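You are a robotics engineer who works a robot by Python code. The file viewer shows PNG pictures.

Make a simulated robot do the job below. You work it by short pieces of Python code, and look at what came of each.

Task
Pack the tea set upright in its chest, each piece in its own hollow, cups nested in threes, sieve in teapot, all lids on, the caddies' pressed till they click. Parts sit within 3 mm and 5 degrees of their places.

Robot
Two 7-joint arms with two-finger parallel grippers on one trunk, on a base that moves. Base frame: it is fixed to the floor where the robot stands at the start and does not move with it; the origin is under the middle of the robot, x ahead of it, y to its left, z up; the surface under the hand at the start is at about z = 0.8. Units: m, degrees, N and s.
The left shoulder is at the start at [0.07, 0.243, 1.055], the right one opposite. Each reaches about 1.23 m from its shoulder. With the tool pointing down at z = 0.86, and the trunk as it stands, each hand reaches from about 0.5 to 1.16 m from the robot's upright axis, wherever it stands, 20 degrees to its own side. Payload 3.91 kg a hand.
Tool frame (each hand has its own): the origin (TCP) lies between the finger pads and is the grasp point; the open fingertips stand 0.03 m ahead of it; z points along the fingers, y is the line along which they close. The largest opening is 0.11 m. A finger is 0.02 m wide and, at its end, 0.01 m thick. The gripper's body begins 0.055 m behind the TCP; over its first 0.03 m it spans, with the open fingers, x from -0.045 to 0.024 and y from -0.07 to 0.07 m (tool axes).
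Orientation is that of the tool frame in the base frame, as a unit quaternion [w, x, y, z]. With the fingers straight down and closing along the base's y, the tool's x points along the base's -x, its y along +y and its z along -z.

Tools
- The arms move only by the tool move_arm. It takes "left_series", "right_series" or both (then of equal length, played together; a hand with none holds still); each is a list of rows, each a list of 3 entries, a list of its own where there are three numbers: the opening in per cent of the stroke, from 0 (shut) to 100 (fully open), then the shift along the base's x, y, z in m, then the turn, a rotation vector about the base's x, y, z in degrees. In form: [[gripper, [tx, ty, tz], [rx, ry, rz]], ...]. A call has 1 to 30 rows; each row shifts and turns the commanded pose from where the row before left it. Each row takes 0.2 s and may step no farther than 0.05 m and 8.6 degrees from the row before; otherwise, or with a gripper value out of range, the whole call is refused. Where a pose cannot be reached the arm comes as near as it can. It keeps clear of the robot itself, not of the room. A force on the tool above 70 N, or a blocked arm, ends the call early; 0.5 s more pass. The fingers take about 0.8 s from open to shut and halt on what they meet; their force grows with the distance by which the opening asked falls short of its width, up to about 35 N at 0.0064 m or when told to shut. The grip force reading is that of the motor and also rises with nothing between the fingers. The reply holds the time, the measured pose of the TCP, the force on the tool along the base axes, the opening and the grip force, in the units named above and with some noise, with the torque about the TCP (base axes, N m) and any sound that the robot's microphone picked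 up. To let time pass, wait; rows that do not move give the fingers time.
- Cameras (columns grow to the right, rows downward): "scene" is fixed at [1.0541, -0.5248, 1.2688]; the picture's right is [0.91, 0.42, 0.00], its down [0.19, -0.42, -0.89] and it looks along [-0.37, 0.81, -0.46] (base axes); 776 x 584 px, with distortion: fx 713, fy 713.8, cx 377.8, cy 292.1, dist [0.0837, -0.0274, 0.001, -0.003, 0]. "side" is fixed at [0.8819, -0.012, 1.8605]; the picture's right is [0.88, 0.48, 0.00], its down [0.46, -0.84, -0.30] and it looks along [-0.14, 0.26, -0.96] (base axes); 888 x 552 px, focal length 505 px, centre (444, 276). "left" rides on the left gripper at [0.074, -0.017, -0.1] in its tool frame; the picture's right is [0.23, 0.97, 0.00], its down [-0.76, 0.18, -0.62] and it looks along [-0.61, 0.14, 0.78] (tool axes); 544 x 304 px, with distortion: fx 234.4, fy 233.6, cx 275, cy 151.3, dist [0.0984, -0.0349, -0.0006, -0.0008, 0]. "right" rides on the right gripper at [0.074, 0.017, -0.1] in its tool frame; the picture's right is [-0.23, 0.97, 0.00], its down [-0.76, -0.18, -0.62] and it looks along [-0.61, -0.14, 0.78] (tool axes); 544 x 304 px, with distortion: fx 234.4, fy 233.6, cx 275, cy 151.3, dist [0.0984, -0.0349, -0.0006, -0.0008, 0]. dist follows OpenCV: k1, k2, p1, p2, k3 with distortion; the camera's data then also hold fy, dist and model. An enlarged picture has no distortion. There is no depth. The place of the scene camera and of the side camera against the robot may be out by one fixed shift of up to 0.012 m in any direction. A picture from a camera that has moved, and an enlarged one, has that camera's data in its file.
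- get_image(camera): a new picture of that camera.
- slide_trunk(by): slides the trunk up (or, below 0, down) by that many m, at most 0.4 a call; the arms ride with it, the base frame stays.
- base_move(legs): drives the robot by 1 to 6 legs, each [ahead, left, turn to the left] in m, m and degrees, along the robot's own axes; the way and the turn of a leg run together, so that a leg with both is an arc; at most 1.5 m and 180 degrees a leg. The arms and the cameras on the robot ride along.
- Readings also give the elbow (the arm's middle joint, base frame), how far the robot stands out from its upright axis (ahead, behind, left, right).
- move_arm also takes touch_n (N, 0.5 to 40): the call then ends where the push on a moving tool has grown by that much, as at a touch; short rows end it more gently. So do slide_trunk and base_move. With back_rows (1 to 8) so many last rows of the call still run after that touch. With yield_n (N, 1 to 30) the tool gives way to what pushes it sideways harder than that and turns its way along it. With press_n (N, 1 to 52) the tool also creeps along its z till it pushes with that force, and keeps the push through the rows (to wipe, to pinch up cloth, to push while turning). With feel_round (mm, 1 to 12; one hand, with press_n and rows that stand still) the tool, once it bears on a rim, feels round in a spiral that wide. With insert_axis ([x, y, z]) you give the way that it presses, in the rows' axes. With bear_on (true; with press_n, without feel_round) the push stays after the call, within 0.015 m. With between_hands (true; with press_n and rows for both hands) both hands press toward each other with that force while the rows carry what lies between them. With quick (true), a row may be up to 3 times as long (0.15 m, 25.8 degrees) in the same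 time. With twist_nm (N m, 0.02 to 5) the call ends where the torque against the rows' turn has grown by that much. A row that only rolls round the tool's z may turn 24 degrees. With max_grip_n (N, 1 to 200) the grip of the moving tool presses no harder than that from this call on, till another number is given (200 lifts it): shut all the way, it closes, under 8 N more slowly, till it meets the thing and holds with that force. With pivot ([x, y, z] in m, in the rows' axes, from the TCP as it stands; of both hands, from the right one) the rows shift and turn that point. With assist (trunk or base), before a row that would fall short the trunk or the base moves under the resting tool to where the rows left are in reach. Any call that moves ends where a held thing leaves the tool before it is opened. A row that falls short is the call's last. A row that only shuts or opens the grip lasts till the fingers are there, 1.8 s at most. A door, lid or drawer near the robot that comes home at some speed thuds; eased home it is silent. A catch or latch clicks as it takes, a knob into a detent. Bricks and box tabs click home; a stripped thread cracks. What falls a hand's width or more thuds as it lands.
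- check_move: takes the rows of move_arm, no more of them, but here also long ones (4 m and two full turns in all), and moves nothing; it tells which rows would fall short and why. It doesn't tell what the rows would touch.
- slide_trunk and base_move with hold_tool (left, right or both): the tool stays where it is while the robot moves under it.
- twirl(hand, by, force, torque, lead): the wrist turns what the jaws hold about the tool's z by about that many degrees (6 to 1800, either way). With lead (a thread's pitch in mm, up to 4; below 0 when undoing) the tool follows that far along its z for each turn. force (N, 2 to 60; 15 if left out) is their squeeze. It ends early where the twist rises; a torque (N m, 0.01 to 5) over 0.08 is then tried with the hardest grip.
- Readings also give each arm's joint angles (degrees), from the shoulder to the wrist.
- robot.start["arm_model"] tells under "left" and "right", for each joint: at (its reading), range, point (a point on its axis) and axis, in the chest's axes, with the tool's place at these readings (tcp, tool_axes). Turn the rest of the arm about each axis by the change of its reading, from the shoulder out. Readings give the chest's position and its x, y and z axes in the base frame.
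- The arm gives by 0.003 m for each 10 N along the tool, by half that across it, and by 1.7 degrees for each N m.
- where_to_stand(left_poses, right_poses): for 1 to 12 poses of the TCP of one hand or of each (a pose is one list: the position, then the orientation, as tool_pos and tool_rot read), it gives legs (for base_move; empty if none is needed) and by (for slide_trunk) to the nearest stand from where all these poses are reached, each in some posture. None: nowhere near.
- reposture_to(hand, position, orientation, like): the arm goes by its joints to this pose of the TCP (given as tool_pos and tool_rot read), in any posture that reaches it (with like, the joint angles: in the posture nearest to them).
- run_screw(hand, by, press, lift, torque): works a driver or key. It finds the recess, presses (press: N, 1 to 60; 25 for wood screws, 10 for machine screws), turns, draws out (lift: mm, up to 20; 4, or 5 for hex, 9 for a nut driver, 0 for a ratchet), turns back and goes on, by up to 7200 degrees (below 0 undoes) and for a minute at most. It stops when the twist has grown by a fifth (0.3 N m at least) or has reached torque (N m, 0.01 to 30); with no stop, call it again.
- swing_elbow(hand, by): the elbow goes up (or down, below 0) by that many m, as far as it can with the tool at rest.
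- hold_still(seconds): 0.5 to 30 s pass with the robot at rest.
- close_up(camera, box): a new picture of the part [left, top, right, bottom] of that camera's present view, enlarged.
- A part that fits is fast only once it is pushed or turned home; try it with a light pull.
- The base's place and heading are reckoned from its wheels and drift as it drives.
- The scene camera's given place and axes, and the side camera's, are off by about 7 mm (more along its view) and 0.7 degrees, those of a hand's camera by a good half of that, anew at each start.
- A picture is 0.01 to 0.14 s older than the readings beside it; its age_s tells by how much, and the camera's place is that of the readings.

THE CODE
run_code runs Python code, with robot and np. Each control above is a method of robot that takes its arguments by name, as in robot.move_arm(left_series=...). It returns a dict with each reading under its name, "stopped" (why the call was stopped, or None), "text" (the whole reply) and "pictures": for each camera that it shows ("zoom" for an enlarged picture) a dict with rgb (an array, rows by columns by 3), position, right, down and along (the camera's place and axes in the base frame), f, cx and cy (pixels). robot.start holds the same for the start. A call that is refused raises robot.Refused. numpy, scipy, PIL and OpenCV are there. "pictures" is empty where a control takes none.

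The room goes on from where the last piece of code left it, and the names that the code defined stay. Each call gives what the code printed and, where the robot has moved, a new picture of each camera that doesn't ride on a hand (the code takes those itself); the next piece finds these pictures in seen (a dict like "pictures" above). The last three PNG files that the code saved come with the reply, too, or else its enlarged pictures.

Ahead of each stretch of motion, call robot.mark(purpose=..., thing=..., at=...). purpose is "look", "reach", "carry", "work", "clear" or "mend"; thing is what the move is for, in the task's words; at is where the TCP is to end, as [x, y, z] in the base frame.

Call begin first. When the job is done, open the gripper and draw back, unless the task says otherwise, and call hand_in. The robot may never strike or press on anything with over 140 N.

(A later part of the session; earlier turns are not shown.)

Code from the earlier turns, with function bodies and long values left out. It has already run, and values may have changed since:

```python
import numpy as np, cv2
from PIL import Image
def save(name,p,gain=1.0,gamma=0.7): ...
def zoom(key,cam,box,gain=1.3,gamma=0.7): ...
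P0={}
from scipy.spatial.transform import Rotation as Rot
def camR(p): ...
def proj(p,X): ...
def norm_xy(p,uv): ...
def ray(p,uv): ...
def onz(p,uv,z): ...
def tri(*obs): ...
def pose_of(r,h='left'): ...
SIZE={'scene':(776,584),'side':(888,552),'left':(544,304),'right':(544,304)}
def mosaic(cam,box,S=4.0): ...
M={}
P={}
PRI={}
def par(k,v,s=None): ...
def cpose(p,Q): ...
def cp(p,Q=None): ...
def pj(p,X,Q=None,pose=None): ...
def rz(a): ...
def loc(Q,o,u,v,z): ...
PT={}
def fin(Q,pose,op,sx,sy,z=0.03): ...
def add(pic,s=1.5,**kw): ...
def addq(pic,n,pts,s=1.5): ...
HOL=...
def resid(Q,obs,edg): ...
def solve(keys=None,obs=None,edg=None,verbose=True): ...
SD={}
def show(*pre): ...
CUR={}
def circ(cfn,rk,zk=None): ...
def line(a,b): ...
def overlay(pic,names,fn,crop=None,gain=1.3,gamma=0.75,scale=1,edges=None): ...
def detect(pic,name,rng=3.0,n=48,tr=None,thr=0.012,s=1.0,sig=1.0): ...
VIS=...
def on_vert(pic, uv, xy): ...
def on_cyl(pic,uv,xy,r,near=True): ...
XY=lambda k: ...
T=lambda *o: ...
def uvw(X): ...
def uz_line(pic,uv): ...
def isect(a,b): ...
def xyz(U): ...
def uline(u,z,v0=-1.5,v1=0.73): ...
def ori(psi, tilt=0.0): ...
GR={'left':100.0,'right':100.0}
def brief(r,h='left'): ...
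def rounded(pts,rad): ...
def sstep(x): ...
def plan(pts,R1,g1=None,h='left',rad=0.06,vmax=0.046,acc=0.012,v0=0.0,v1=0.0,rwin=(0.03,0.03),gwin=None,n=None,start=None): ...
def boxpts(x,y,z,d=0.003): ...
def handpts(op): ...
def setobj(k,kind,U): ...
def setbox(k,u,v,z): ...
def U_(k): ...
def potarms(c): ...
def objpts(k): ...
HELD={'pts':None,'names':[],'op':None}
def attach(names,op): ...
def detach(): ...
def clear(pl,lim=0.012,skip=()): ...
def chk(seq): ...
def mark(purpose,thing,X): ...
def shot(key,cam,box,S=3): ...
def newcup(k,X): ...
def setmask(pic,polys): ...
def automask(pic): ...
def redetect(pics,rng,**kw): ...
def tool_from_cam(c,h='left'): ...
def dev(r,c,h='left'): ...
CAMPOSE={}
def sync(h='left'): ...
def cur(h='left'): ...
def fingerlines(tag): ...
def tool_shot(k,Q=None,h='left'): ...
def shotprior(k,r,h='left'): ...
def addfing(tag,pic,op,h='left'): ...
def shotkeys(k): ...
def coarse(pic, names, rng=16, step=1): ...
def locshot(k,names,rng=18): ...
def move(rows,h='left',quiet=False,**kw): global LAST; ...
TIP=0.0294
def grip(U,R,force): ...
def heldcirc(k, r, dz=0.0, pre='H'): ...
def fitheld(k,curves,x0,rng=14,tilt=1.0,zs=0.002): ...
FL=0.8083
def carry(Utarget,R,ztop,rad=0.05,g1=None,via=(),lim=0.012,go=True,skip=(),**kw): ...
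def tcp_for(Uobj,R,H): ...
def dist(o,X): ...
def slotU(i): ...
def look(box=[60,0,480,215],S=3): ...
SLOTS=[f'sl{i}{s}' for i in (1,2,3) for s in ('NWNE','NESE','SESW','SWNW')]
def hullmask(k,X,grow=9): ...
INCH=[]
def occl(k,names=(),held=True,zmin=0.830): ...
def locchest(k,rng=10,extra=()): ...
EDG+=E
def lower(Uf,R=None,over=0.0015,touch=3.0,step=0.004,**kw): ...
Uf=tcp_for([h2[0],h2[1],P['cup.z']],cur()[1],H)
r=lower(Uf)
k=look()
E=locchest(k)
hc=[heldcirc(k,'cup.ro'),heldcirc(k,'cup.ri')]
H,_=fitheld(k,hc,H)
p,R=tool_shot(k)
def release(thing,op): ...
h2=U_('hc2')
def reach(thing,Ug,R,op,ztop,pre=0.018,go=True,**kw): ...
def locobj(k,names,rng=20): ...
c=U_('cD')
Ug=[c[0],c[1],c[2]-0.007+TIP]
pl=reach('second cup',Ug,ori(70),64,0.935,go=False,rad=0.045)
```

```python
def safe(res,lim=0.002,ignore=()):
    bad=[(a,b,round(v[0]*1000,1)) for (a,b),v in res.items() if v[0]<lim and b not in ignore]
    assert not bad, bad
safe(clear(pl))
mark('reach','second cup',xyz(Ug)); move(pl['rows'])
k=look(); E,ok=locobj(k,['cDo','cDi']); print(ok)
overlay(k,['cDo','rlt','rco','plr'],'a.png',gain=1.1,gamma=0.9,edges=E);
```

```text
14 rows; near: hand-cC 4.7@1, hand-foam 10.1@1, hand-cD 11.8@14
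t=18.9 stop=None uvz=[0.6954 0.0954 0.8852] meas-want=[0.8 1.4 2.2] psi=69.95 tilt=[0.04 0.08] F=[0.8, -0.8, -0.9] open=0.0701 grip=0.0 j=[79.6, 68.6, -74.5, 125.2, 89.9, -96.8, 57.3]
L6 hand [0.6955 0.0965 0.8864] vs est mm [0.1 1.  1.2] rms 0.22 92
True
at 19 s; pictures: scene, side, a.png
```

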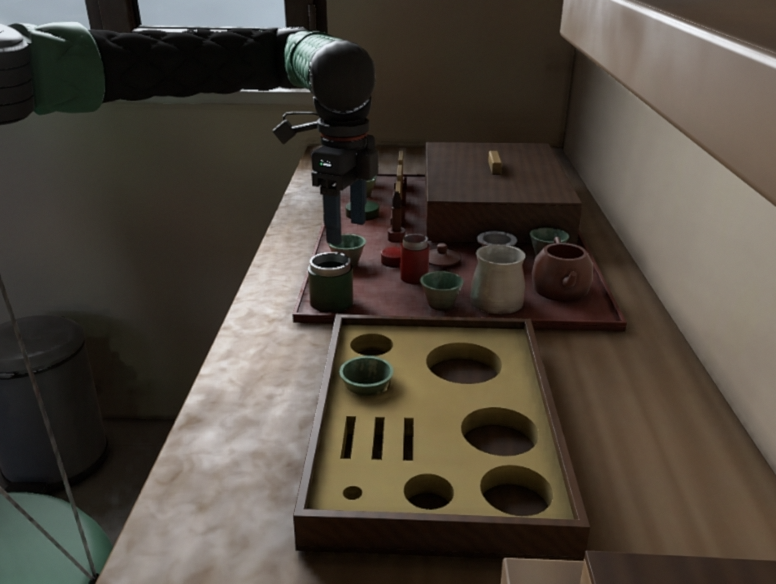

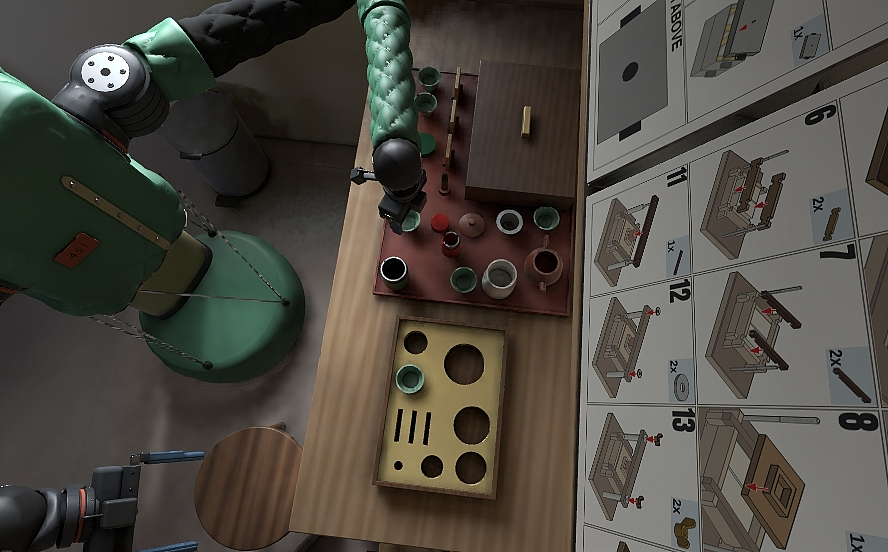

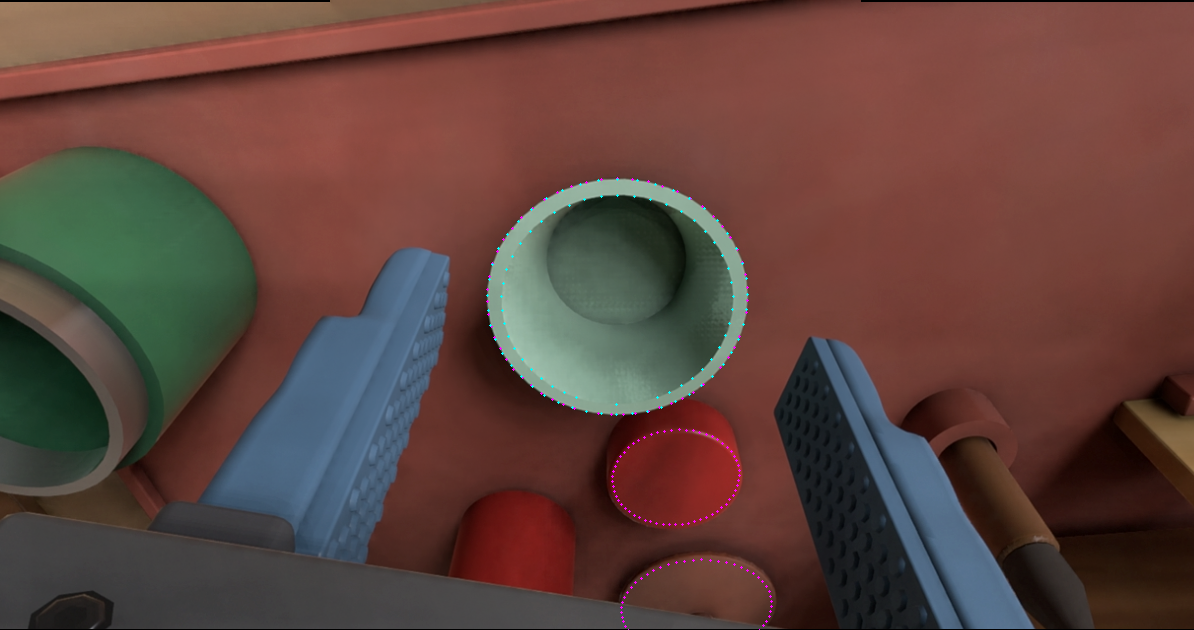

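```python
def snap(cam,X,S=6,key=None):
    Wd,Hh=SIZE[cam]; uv=proj(P0[cam],X)[0]; w,h=Wd/S,Hh/S
    q=cp(M[cam+'0']); d=np.array(X)-q['position']; d=np.array([q['right'],q['down'],q['along']])@d
    uv=np.array([P0[cam]['f']*d[0]/d[2]+P0[cam]['cx'],P0[cam]['f']*d[1]/d[2]+P0[cam]['cy']])
    l=min(max(uv[0]-w/2,0),Wd-w);t=min(max(uv[1]-h/2,0),Hh-h)
    p=robot.close_up(camera=cam,box=[float(l),float(t),float(l+w),float(t+h)])['pictures']['zoom']
    key=key or cam+'S'; M[key]=dict(rgb=p['rgb'],valid=np.ones(p['rgb'].shape[:2],bool),position=p['position'],right=p['right'],down=p['down'],along=p['along'],f=p['f'],cx=p['cx']-0.5,cy=p['cy']-0.5,cam=cam); return key
def freecirc(r,pre='S',dz=0.0):
    def fn(Q,t):
        rr=Q[r] if isinstance(r,str) else r
        return np.array([Q[pre+'.x'],Q[pre+'.y'],Q[pre+'.z']])+Rot.from_rotvec([Q[pre+'.r0'],Q[pre+'.r1'],0]).apply(np.stack([rr*np.cos(t),rr*np.sin(t),np.full(len(t),dz)],1))
    fn.closed=True; return fn
def measure(U,radii,cams=('side','scene'),rng=14,out='m.png',tilt=2.0):
    X=xyz(U); ks=[snap(c,X) for c in cams]; cs=[freecirc(r) for r in radii]
    for a,v in zip('xyz',X): par('S.'+a,v,0.01)
    par('S.r0',0,np.radians(tilt));par('S.r1',0,np.radians(tilt))
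    if len(ks)>1:
        X2,e=tri(*[(cp(M[k]),pj(M[k],X,P)[0]+coarse(k,cs,rng)) for k in ks])
    else: X2=onz(cp(M[ks[0]]),pj(M[ks[0]],X,P)[0]+coarse(ks[0],cs,rng),X[2])[0]; PRI['S.z']=(X[2],0.0003)
    P['S.x'],P['S.y'],P['S.z']=X2
    for r_ in (4,3,2):
        E=[e for k in ks for n in cs for e in [detect(k,n,r_,n=72)] if e]; solve(['S.x','S.y','S.z','S.r0','S.r1'],[],E,False)
    Um=uvw([P['S.'+a] for a in 'xyz']); rr=resid(P,[],E)
    print('measured',Um,'off mm',((Um-U)*1000).round(1),'tilt',np.degrees([P['S.r0'],P['S.r1']]).round(1),'rms',rr.std().round(2),len(rr))
    if out:
        ims=[overlay(k,cs[:1],None,gain=1.4,gamma=0.7)[:552] for k in ks]; Image.fromarray(np.hstack(ims)).save(out)
    return Um
CAMPOSE['left']=(tool_shot(k)[0],cur()[1])
h2=U_('hc2'); top=measure([h2[0],h2[1],P['cup.z']],['cup.ro','cup.ri'])
c=U_('cD'); r=grip([c[0],c[1],c[2]-0.0075+TIP],ori(70),10)
assert 0.052<r['left_opening']<0.057
k=look([130,20,380,190]); hc=[heldcirc(k,'cup.ro'),heldcirc(k,'cup.ri')]; H,_=fitheld(k,hc,[0,0,0.023])
overlay(k,hc,'a.png',gain=1.1,gamma=0.9);
print('rim by estimate',uvw(cur()[0]+cur()[1].apply(H)),c)
```

```text
measured [ 0.7474 -0.2402  0.8443] off mm [-0.9 -0.6  0. ] tilt [0.1 0. ] rms 0.38 284
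4 rows; near: 
t=21.4 stop=None uvz=[0.6941 0.0928 0.8643] meas-want=[-1.1 -2.3 -1.8] psi=69.99 tilt=[-0.28 -0.12] F=[-0.7, -0.4, 1.8] open=0.0547 grip=7.9 j=[77.8, 68.4, -75.0, 125.2, 88.3, -95.2, 57.3]
held mm [ 0.095  -0.314  20.5111] sd [0.0808 0.0381 0.1547] tilt [-0.1201 -0.0169] rms 0.42 123
rim by estimate [0.6938 0.0925 0.8438] [0.6952 0.0951 0.8442]
at 21 s; pictures: scene, side, m.png, a.png
```

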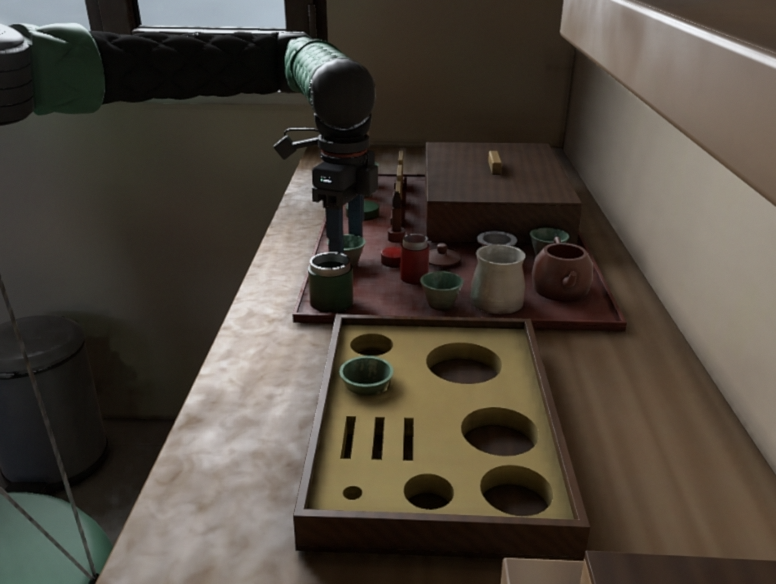

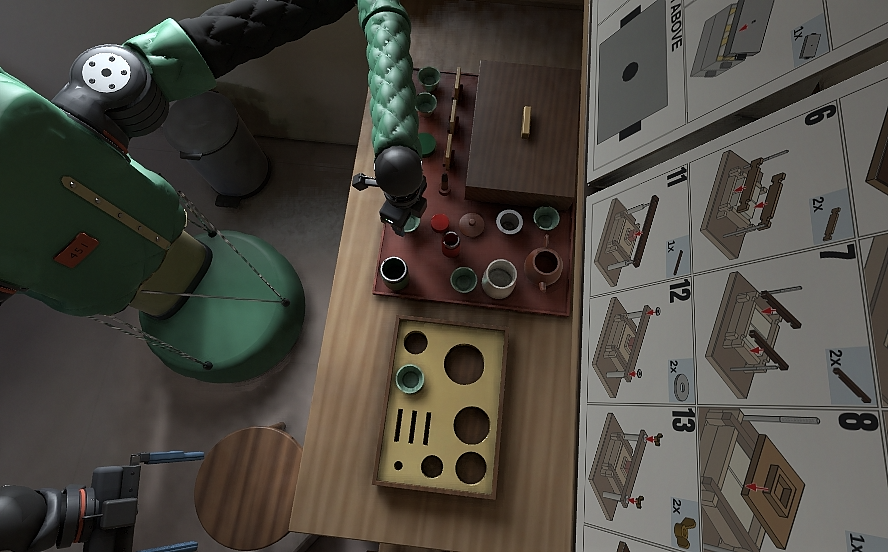

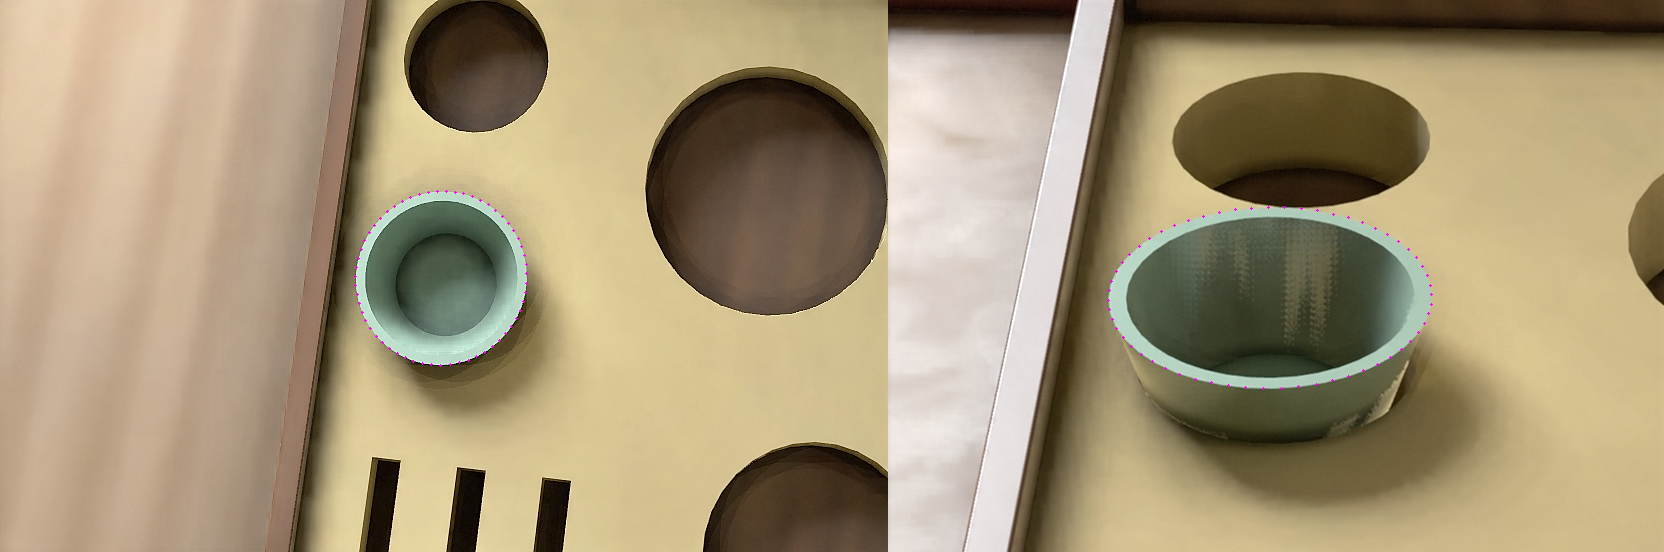

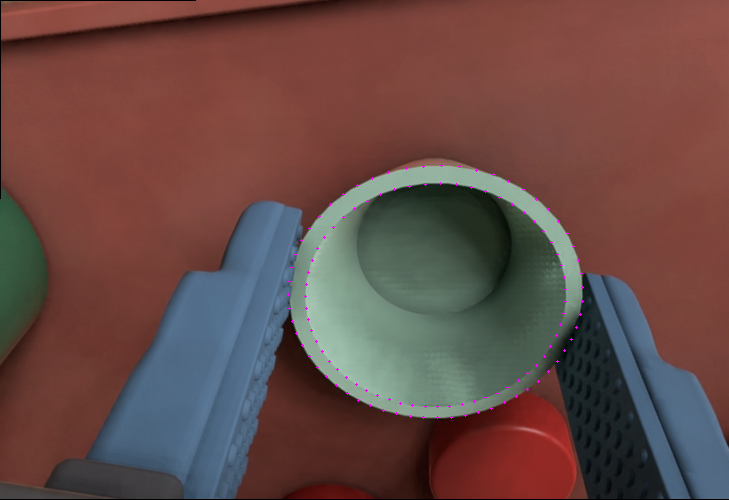

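```python
def holdobj(name,kind,H,ztop,op):
    p,R=cur(); U=uvw(p+R.apply(H)); setobj(name,kind,[U[0],U[1],U[2]-ztop]); attach([name],op)
holdobj('cD','cup',H,0.036,0.056)
setobj('cC','cup',[top[0],top[1],FL])
R=ori(70); Uf=tcp_for(top+[0,0,0.0106],R,H)
pl=carry(Uf+[0,0,0.014],R,0.965,rad=0.055); safe(clear(pl),ignore=('cC','tray'))
mark('carry','second cup',xyz(Uf)); move(pl['rows'])
k=look(); E=locchest(k); hc=[heldcirc(k,'cup.ro'),heldcirc(k,'cup.ri')]; H,_=fitheld(k,hc,H)
overlay(k,hc,'a.png',gain=1.1,gamma=0.9,edges=E)
d=tool_shot(k)[0]-cur()[0]; assert np.abs(d).max()<0.004
CAMPOSE['left']=(cur()[0]+0.7*d,cur()[1])
Uf=tcp_for(top+[0,0,0.0106],cur()[1],H); r=lower(Uf,over=0.002)
k=look(); E=locchest(k); hc=[heldcirc(k,'cup.ro'),heldcirc(k,'cup.ri')]; H,_=fitheld(k,hc,H); p,R=tool_shot(k); print('rim',uvw(p+R.apply(H)),top)
snap('scene',xyz(top)); save('b.png',M['sceneS'],1.4,0.7)
```

```text
15 rows; near: held-tray 1.3@1, held-cC -8.5@15, held-foam 6.8@15
15 rows; near: held-tray 1.3@1, held-cC -8.5@15, held-foam 6.8@15
t=25.5 stop=None uvz=[ 0.7479 -0.2395  0.8893] meas-want=[ 1.2  1.9 -0.2] psi=69.91 tilt=[ 0.14 -0.01] F=[-0.4, 0.0, -0.5] open=0.0547 grip=7.5 j=[86.3, 31.6, -81.3, 99.3, 87.4, -96.8, 68.5]
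L8 hand [ 0.7486 -0.2384  0.8895] vs est mm [0.7 1.  0.2] rms 0.32 216 sd [0.17 0.17 0.06]
held mm [ 0.1004 -0.323  20.4813] sd [0.0809 0.0382 0.1546] tilt [-0.1435  0.1167] rms 0.47 124
t=27.2 stop=stopped in row 5 (left hand): the force on the tool changed by as much as was asked; the commanded pose now lies on the row's line, as far along as the tool got uvz=[ 0.7486 -0.2406  0.8771] meas-want=[ 1.  -0.7  3.7] psi=69.90 tilt=[ 0.15 -0.08] F=[-0.7, -0.9, 0.4] open=0.0547 grip=7.6 j=[85.5, 31.5, -81.6, 99.2, 86.6, -96.2, 68.4]
   | stopped in row 5 (left hand): the force on the tool changed by as much as was asked; the commanded pose now lies on the row's line, as far along as the tool got
L9 hand [ 0.7484 -0.2396  0.8768] vs est mm [-0.2  1.1 -0.3] rms 0.28 187 sd [0.17 0.16 0.06]
held mm [ 0.0893 -0.3501 20.4161] sd [0.076  0.0378 0.1443] tilt [-0.1286  0.3554] rms 0.57 131
rim [ 0.7482 -0.2399  0.8564] [ 0.7474 -0.2402  0.8443]
at 27 s; pictures: scene, side, a.png, b.png
```

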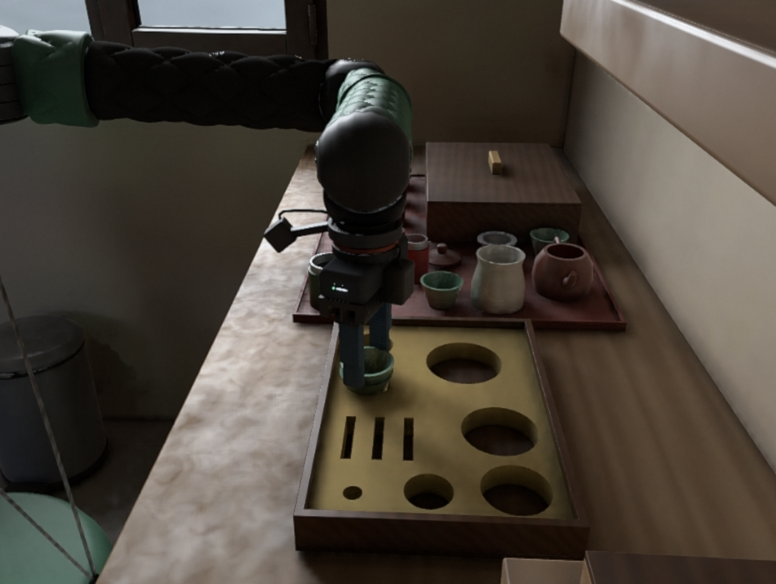

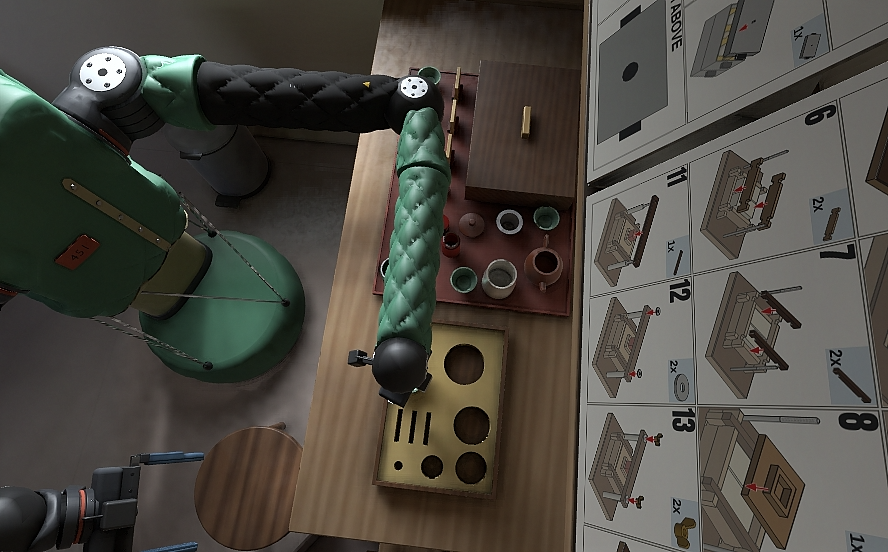

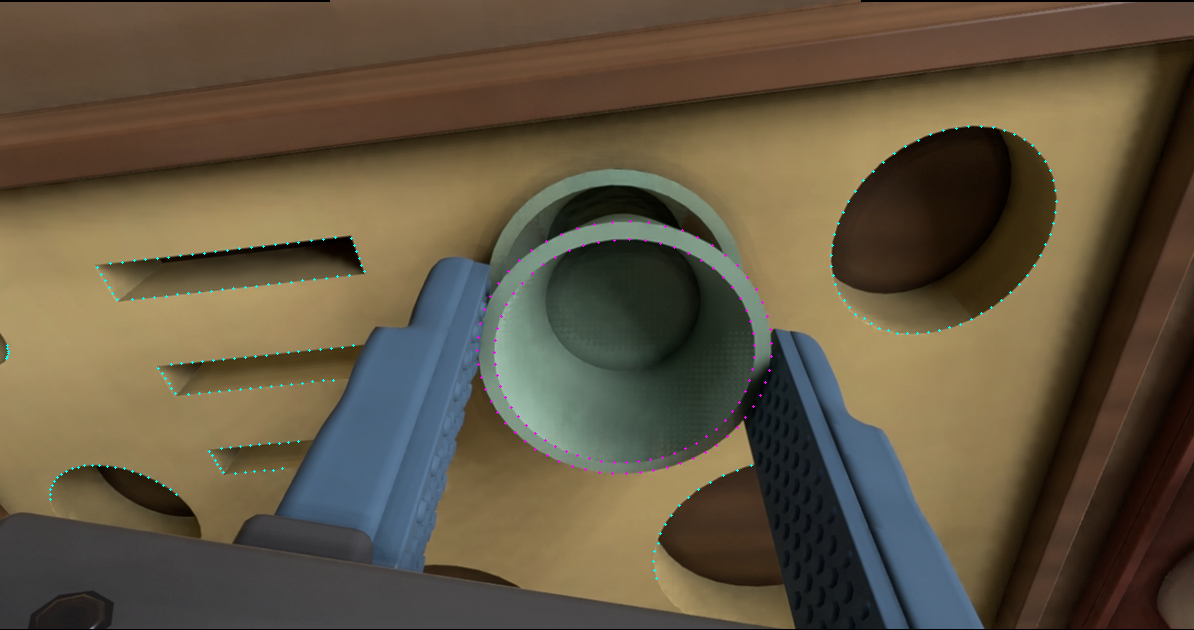

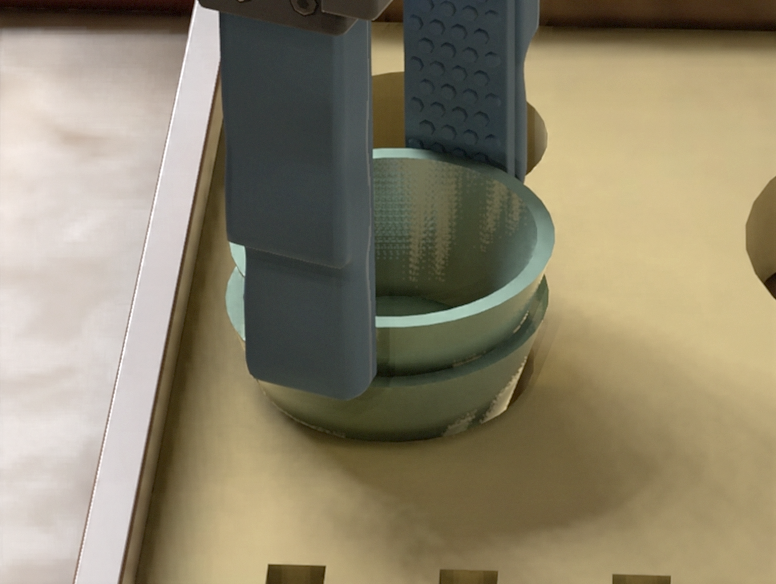

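```python
def adopt(k,w=0.7):
    d=tool_shot(k)[0]-cur()[0]; assert np.abs(d).max()<0.0045,d; CAMPOSE['left']=(cur()[0]+w*d,cur()[1])
def pick_cup(name,thing,psi,ztop=0.94,via=(),depth=0.0072,op=64):
    c=U_(name); Ug=[c[0],c[1],c[2]-depth+TIP]
    pl=reach(thing,Ug,ori(psi),op,ztop,go=False,rad=0.045,via=via); safe(clear(pl),0.0015)
    mark('reach',thing,xyz(Ug)); move(pl['rows'])
    k=look(); E,ok=locobj(k,[name+'o',name+'i']); overlay(k,[name+'o'],'a.png',gain=1.1,gamma=0.9,edges=E)
    assert ok,'cup not where expected'
    adopt(k); r=grip(Ug,ori(psi),10); assert 0.052<r['left_opening']<0.057
    k=look([130,20,380,190]); hc=[heldcirc(k,'cup.ro'),heldcirc(k,'cup.ri')]; H,_=fitheld(k,hc,[0,0,0.0225])
    holdobj(name,'cup',H,0.036,0.056); return H
def put_cup(thing,H,rim,psi,ztop=0.965,via=(),ignore=(),over=0.002):
    R=ori(psi); Uf=tcp_for(rim,R,H)
    pl=carry(Uf+[0,0,0.013],R,ztop,rad=0.055,via=via,rwin=(0.06,0.06)); safe(clear(pl),0.0015,ignore=('tray',)+tuple(ignore))
    mark('carry',thing,xyz(Uf)); move(pl['rows'])
    k=look(); E=locchest(k); hc=[heldcirc(k,'cup.ro'),heldcirc(k,'cup.ri')]; H,_=fitheld(k,hc,H); adopt(k)
    r=lower(tcp_for(rim,cur()[1],H),over=over)
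    k=look(); E=locchest(k); hc=[heldcirc(k,'cup.ro'),heldcirc(k,'cup.ri')]; H,_=fitheld(k,hc,H); p,R=tool_shot(k); got=uvw(p+R.apply(H)); print('rim',got,'off mm',((got-rim)*1000).round(1))
    adopt(k); snap('scene',xyz(rim)); save('b.png',M['sceneS'],1.4,0.7); return got
adopt(k); release('second cup',60); setobj('cD','cup',[top[0],top[1],FL+0.0115]); INCH.append('cD')
H=pick_cup('cE','third cup',70,0.925)
top2=measure(top+[0,0,0.011],['cup.ro','cup.ri'])
```

```text
t=27.9 stop=None uvz=[ 0.7485 -0.2401  0.8769] meas-want=[ 0.3 -1.   0.2] psi=69.90 tilt=[ 0.13 -0.05] F=[-0.1, 1.0, 0.2] open=0.0654 grip=0.1 j=[85.5, 31.5, -81.6, 99.2, 86.6, -96.3, 68.4]
11 rows; near: hand-cC 6.6@1, hand-cD 4.7@1, hand-cE 11.6@11
11 rows; near: hand-cC 6.6@1, hand-cD 4.7@1, hand-cE 11.6@11
t=30.7 stop=None uvz=[ 0.8312 -0.0259  0.8849] meas-want=[1.2 0.2 1.8] psi=69.87 tilt=[0.05 0.08] F=[0.2, -0.2, 0.4] open=0.0707 grip=0.2 j=[83.9, 51.2, -78.6, 102.8, 87.3, -97.0, 52.2]
L10 hand [ 0.8321 -0.0252  0.8868] vs est mm [0.8 0.7 1.9] rms 0.25 91
4 rows; near: 
t=33.3 stop=None uvz=[ 0.8312 -0.0261  0.8659] meas-want=[ 0.9 -0.3 -1.9] psi=70.42 tilt=[-0.11  0.45] F=[0.6, 0.5, 0.4] open=0.0551 grip=8.3 j=[83.3, 51.2, -80.1, 102.9, 86.6, -95.5, 52.8]
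held mm [-0.672  -0.3295 20.1772] sd [0.0814 0.0375 0.1529] tilt [0.4498 0.125 ] rms 0.4 123
measured [ 0.7481 -0.24    0.8563] off mm [0.7 0.2 1. ] tilt [0. 0.] rms 0.33 283
at 33 s; pictures: scene, side, a.png, m.png
```

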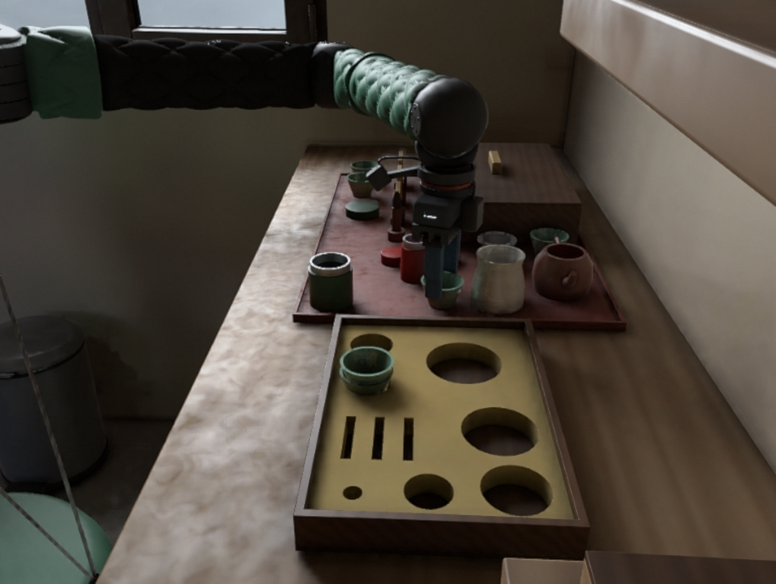

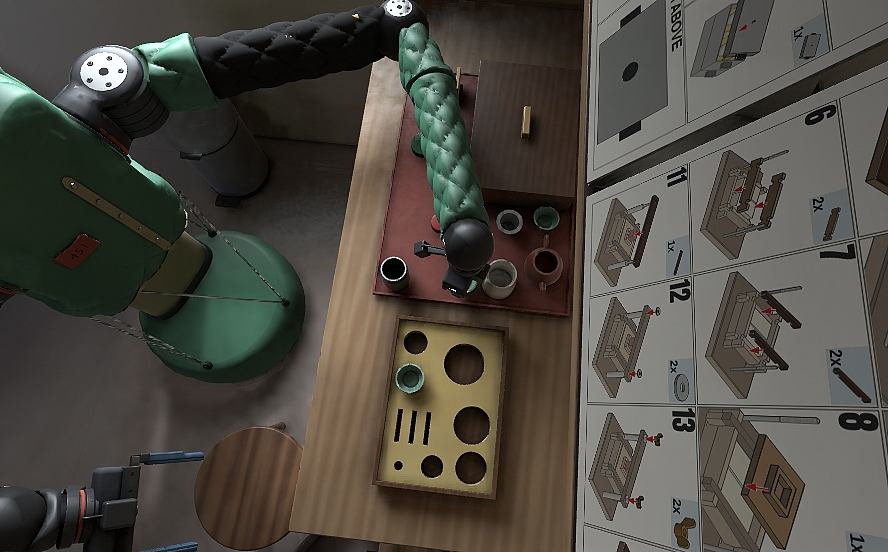

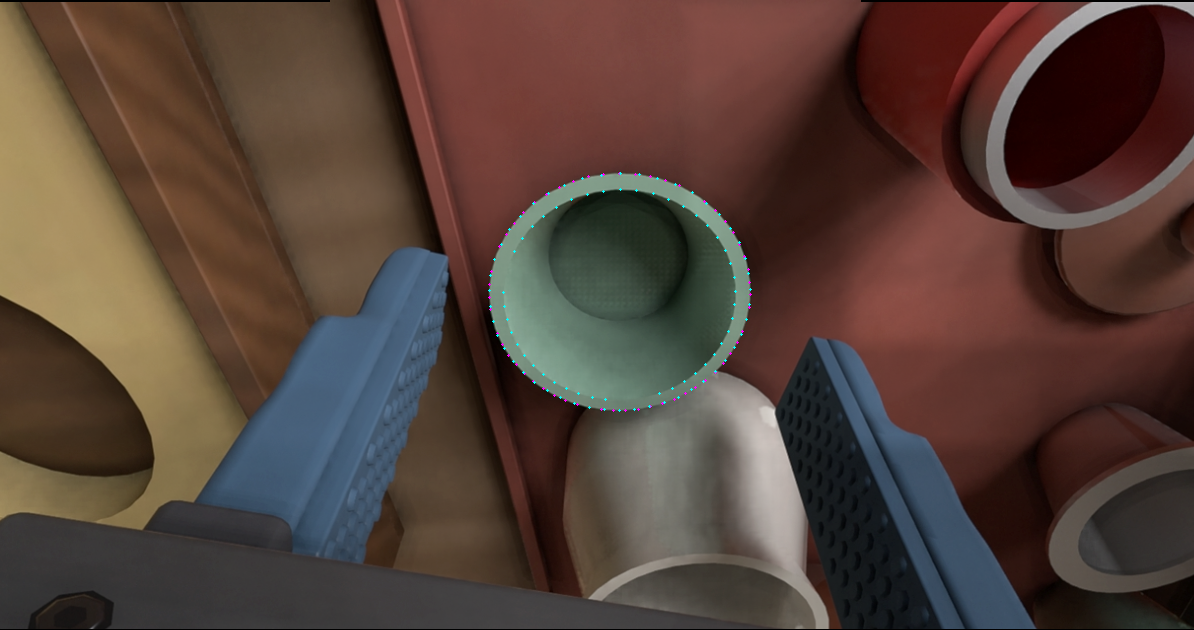

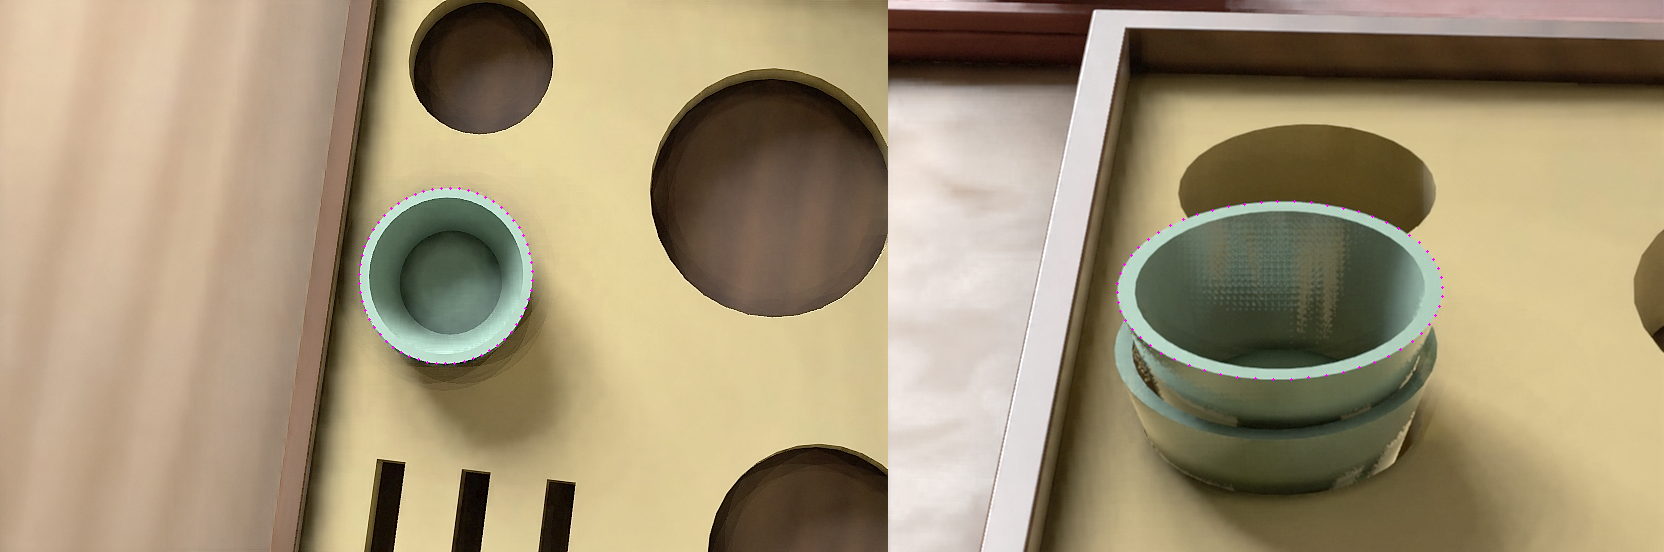

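```python
setobj('cD','cup',[top2[0],top2[1],FL+0.012])
got=put_cup('third cup',H,top2+[0,0,0.012],70,0.955,ignore=('cC','cD'))
```

```text
12 rows; near: held-tray 3.2@1, held-cD -8.3@12, held-cC 0.9@12
12 rows; near: held-tray 3.2@1, held-cD -8.3@12, held-cC 0.9@12
t=36.0 stop=None uvz=[ 0.7476 -0.2393  0.9009] meas-want=[ 0.1  0.6 -2.4] psi=69.89 tilt=[ 0.03 -0.09] F=[0.6, -0.1, -0.6] open=0.0551 grip=8.2 j=[86.6, 31.5, -80.6, 99.3, 88.0, -97.5, 68.6]
L12 hand [ 0.7472 -0.2387  0.8993] vs est mm [-0.4  0.6 -1.6] rms 0.31 251 sd [0.17 0.16 0.07]
held mm [-0.7455 -0.3318 20.2829] sd [0.0798 0.0373 0.1498] tilt [0.3879 0.0902] rms 0.44 126
t=37.6 stop=stopped in row 4 (left hand): the force on the tool changed by as much as was asked; the commanded pose now lies on the row's line, as far along as the tool got uvz=[ 0.7472 -0.2401  0.8886] meas-want=[-0.3 -0.7  2. ] psi=69.87 tilt=[ 0.02 -0.07] F=[0.9, -0.4, 1.6] open=0.0551 grip=7.9 j=[85.9, 31.5, -80.9, 99.4, 87.3, -97.0, 68.6]
   | stopped in row 4 (left hand): the force on the tool changed by as much as was asked; the commanded pose now lies on the row's line, as far along as the tool got
L13 hand [ 0.7465 -0.2395  0.8886] vs est mm [-0.7  0.6  0.1] rms 0.34 215 sd [0.17 0.17 0.06]
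held mm [-0.7418 -0.3405 20.3484] sd [0.0767 0.038  0.1452] tilt [ 0.302  -0.1628] rms 0.58 126
rim [ 0.747  -0.2401  0.8683] off mm [-1.1 -0.1 -0. ]
at 38 s; pictures: scene, side, b.png
```

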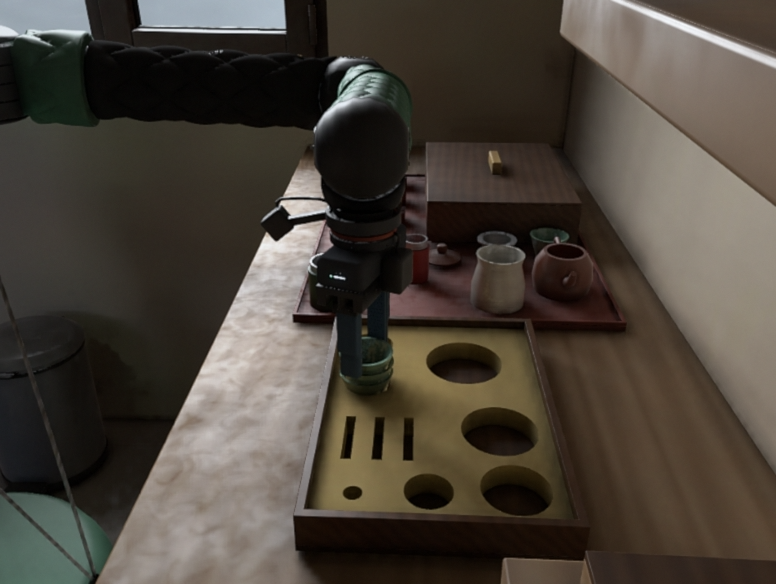

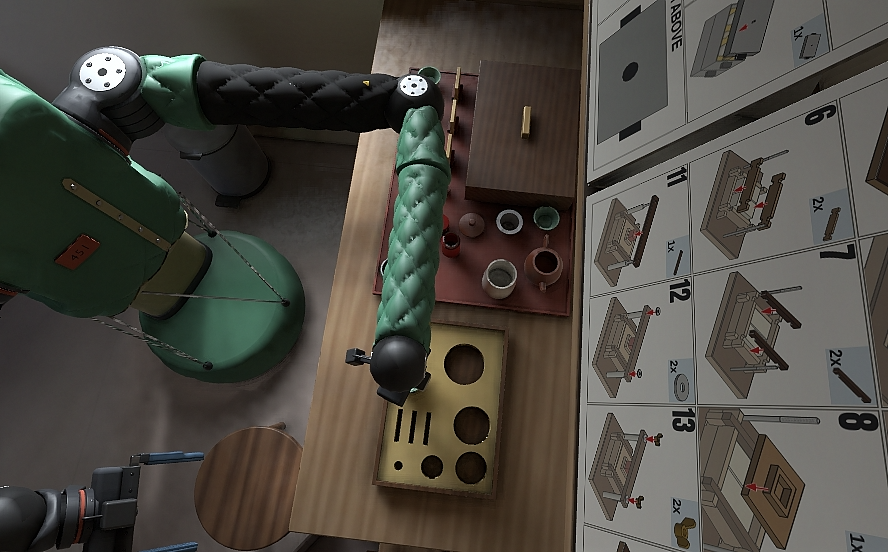

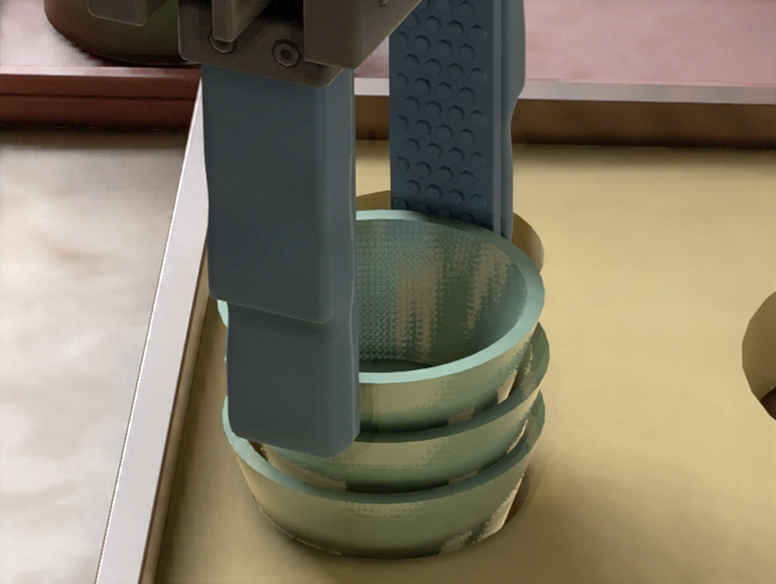

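```python
release('third cup',60); setobj('cE','cup',[got[0],got[1],FL+0.024]); INCH.append('cE')
H=pick_cup('cB','fourth cup',52,0.945,depth=0.006)
measure(top+[0,0,0.024],['cup.ro','cup.ri'])
h1=U_('hc1')
got=put_cup('fourth cup',H,np.array([h1[0],h1[1],P['cup.z']]),52,0.965)
```

```text
t=38.2 stop=None uvz=[ 0.7468 -0.2397  0.8882] meas-want=[ 0.5 -0.1 -1.7] psi=69.85 tilt=[-0.    0.01] F=[-0.8, 0.2, 0.8] open=0.0659 grip=0.0 j=[85.9, 31.4, -80.9, 99.3, 87.3, -97.1, 68.6]
21 rows; near: hand-cD 6.2@1, hand-cE 4.7@1
21 rows; near: hand-cD 6.2@1, hand-cE 4.7@1
t=43.5 stop=None uvz=[0.695  0.3907 0.8855] meas-want=[-0.7 -1.  -0.4] psi=52.16 tilt=[-0.18 -0.19] F=[0.2, -0.1, 0.3] open=0.0702 grip=0.1 j=[78.2, 98.5, -75.7, 122.0, 92.9, -91.0, 7.2]
L14 hand [0.6945 0.3896 0.8861] vs est mm [-0.6 -1.1  0.6] rms 0.22 90
4 rows; near: 
t=46.1 stop=None uvz=[0.6954 0.391  0.8677] meas-want=[0.6 0.1 0.3] psi=52.02 tilt=[-0.   -0.32] F=[0.9, 0.2, 0.6] open=0.0541 grip=6.7 j=[76.8, 98.6, -76.6, 121.9, 91.9, -88.9, 6.9]
held mm [ 0.661  -0.3342 23.7983] sd [0.0809 0.0384 0.1617] tilt [-0.1214  0.3779] rms 0.32 118
measured [ 0.7472 -0.2405  0.8683] off mm [-0.2 -0.3  0. ] tilt [ 0. -0.] rms 0.3 284
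20 rows; near: hand-cA 10.5@1, held-tray 1.4@1, held-foam 4.2@20, hand-cE 10.6@20
20 rows; near: hand-cA 10.5@1, held-tray 1.4@1, held-foam 4.2@20, hand-cE 10.6@20
t=51.1 stop=None uvz=[ 0.7489 -0.1653  0.8808] meas-want=[ 0.5  2.  -1. ] psi=52.08 tilt=[ 0.03 -0.23] F=[0.1, 0.4, -0.3] open=0.0541 grip=6.7 j=[84.9, 39.4, -80.9, 105.5, 87.3, -96.2, 48.9]
L16 hand [ 0.749  -0.1641  0.8802] vs est mm [ 0.2  1.2 -0.5] rms 0.39 69 sd [0.22 0.24 0.17]
held mm [ 0.5862 -0.3363 23.8829] sd [0.0786 0.0384 0.1551] tilt [-0.0093  0.3025] rms 0.37 126
t=52.8 stop=stopped in row 4 (left hand): the force on the tool changed by as much as was asked; the commanded pose now lies on the row's line, as far along as the tool got uvz=[ 0.7492 -0.166   0.8688] meas-want=[ 0.5 -0.2  2.7] psi=52.01 tilt=[ 0.07 -0.17] F=[0.2, -0.1, -0.5] open=0.0541 grip=7.1 j=[84.1, 39.3, -81.2, 105.4, 86.5, -95.6, 48.9]
   | stopped in row 4 (left hand): the force on the tool changed by as much as was asked; the commanded pose now lies on the row's line, as far along as the tool got
L17 hand [ 0.7487 -0.1663  0.8685] vs est mm [-0.5 -0.3 -0.3] rms 0.38 31 sd [0.31 0.26 0.41]
held mm [ 0.6149 -0.3275 23.8351] sd [0.0781 0.0383 0.1543] tilt [-0.0315  0.3706] rms 0.3 128
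rim [ 0.7481 -0.1663  0.8446] off mm [ 0.  -0.6  0.4]
at 53 s; pictures: scene, side, a.png, m.png, b.png
```

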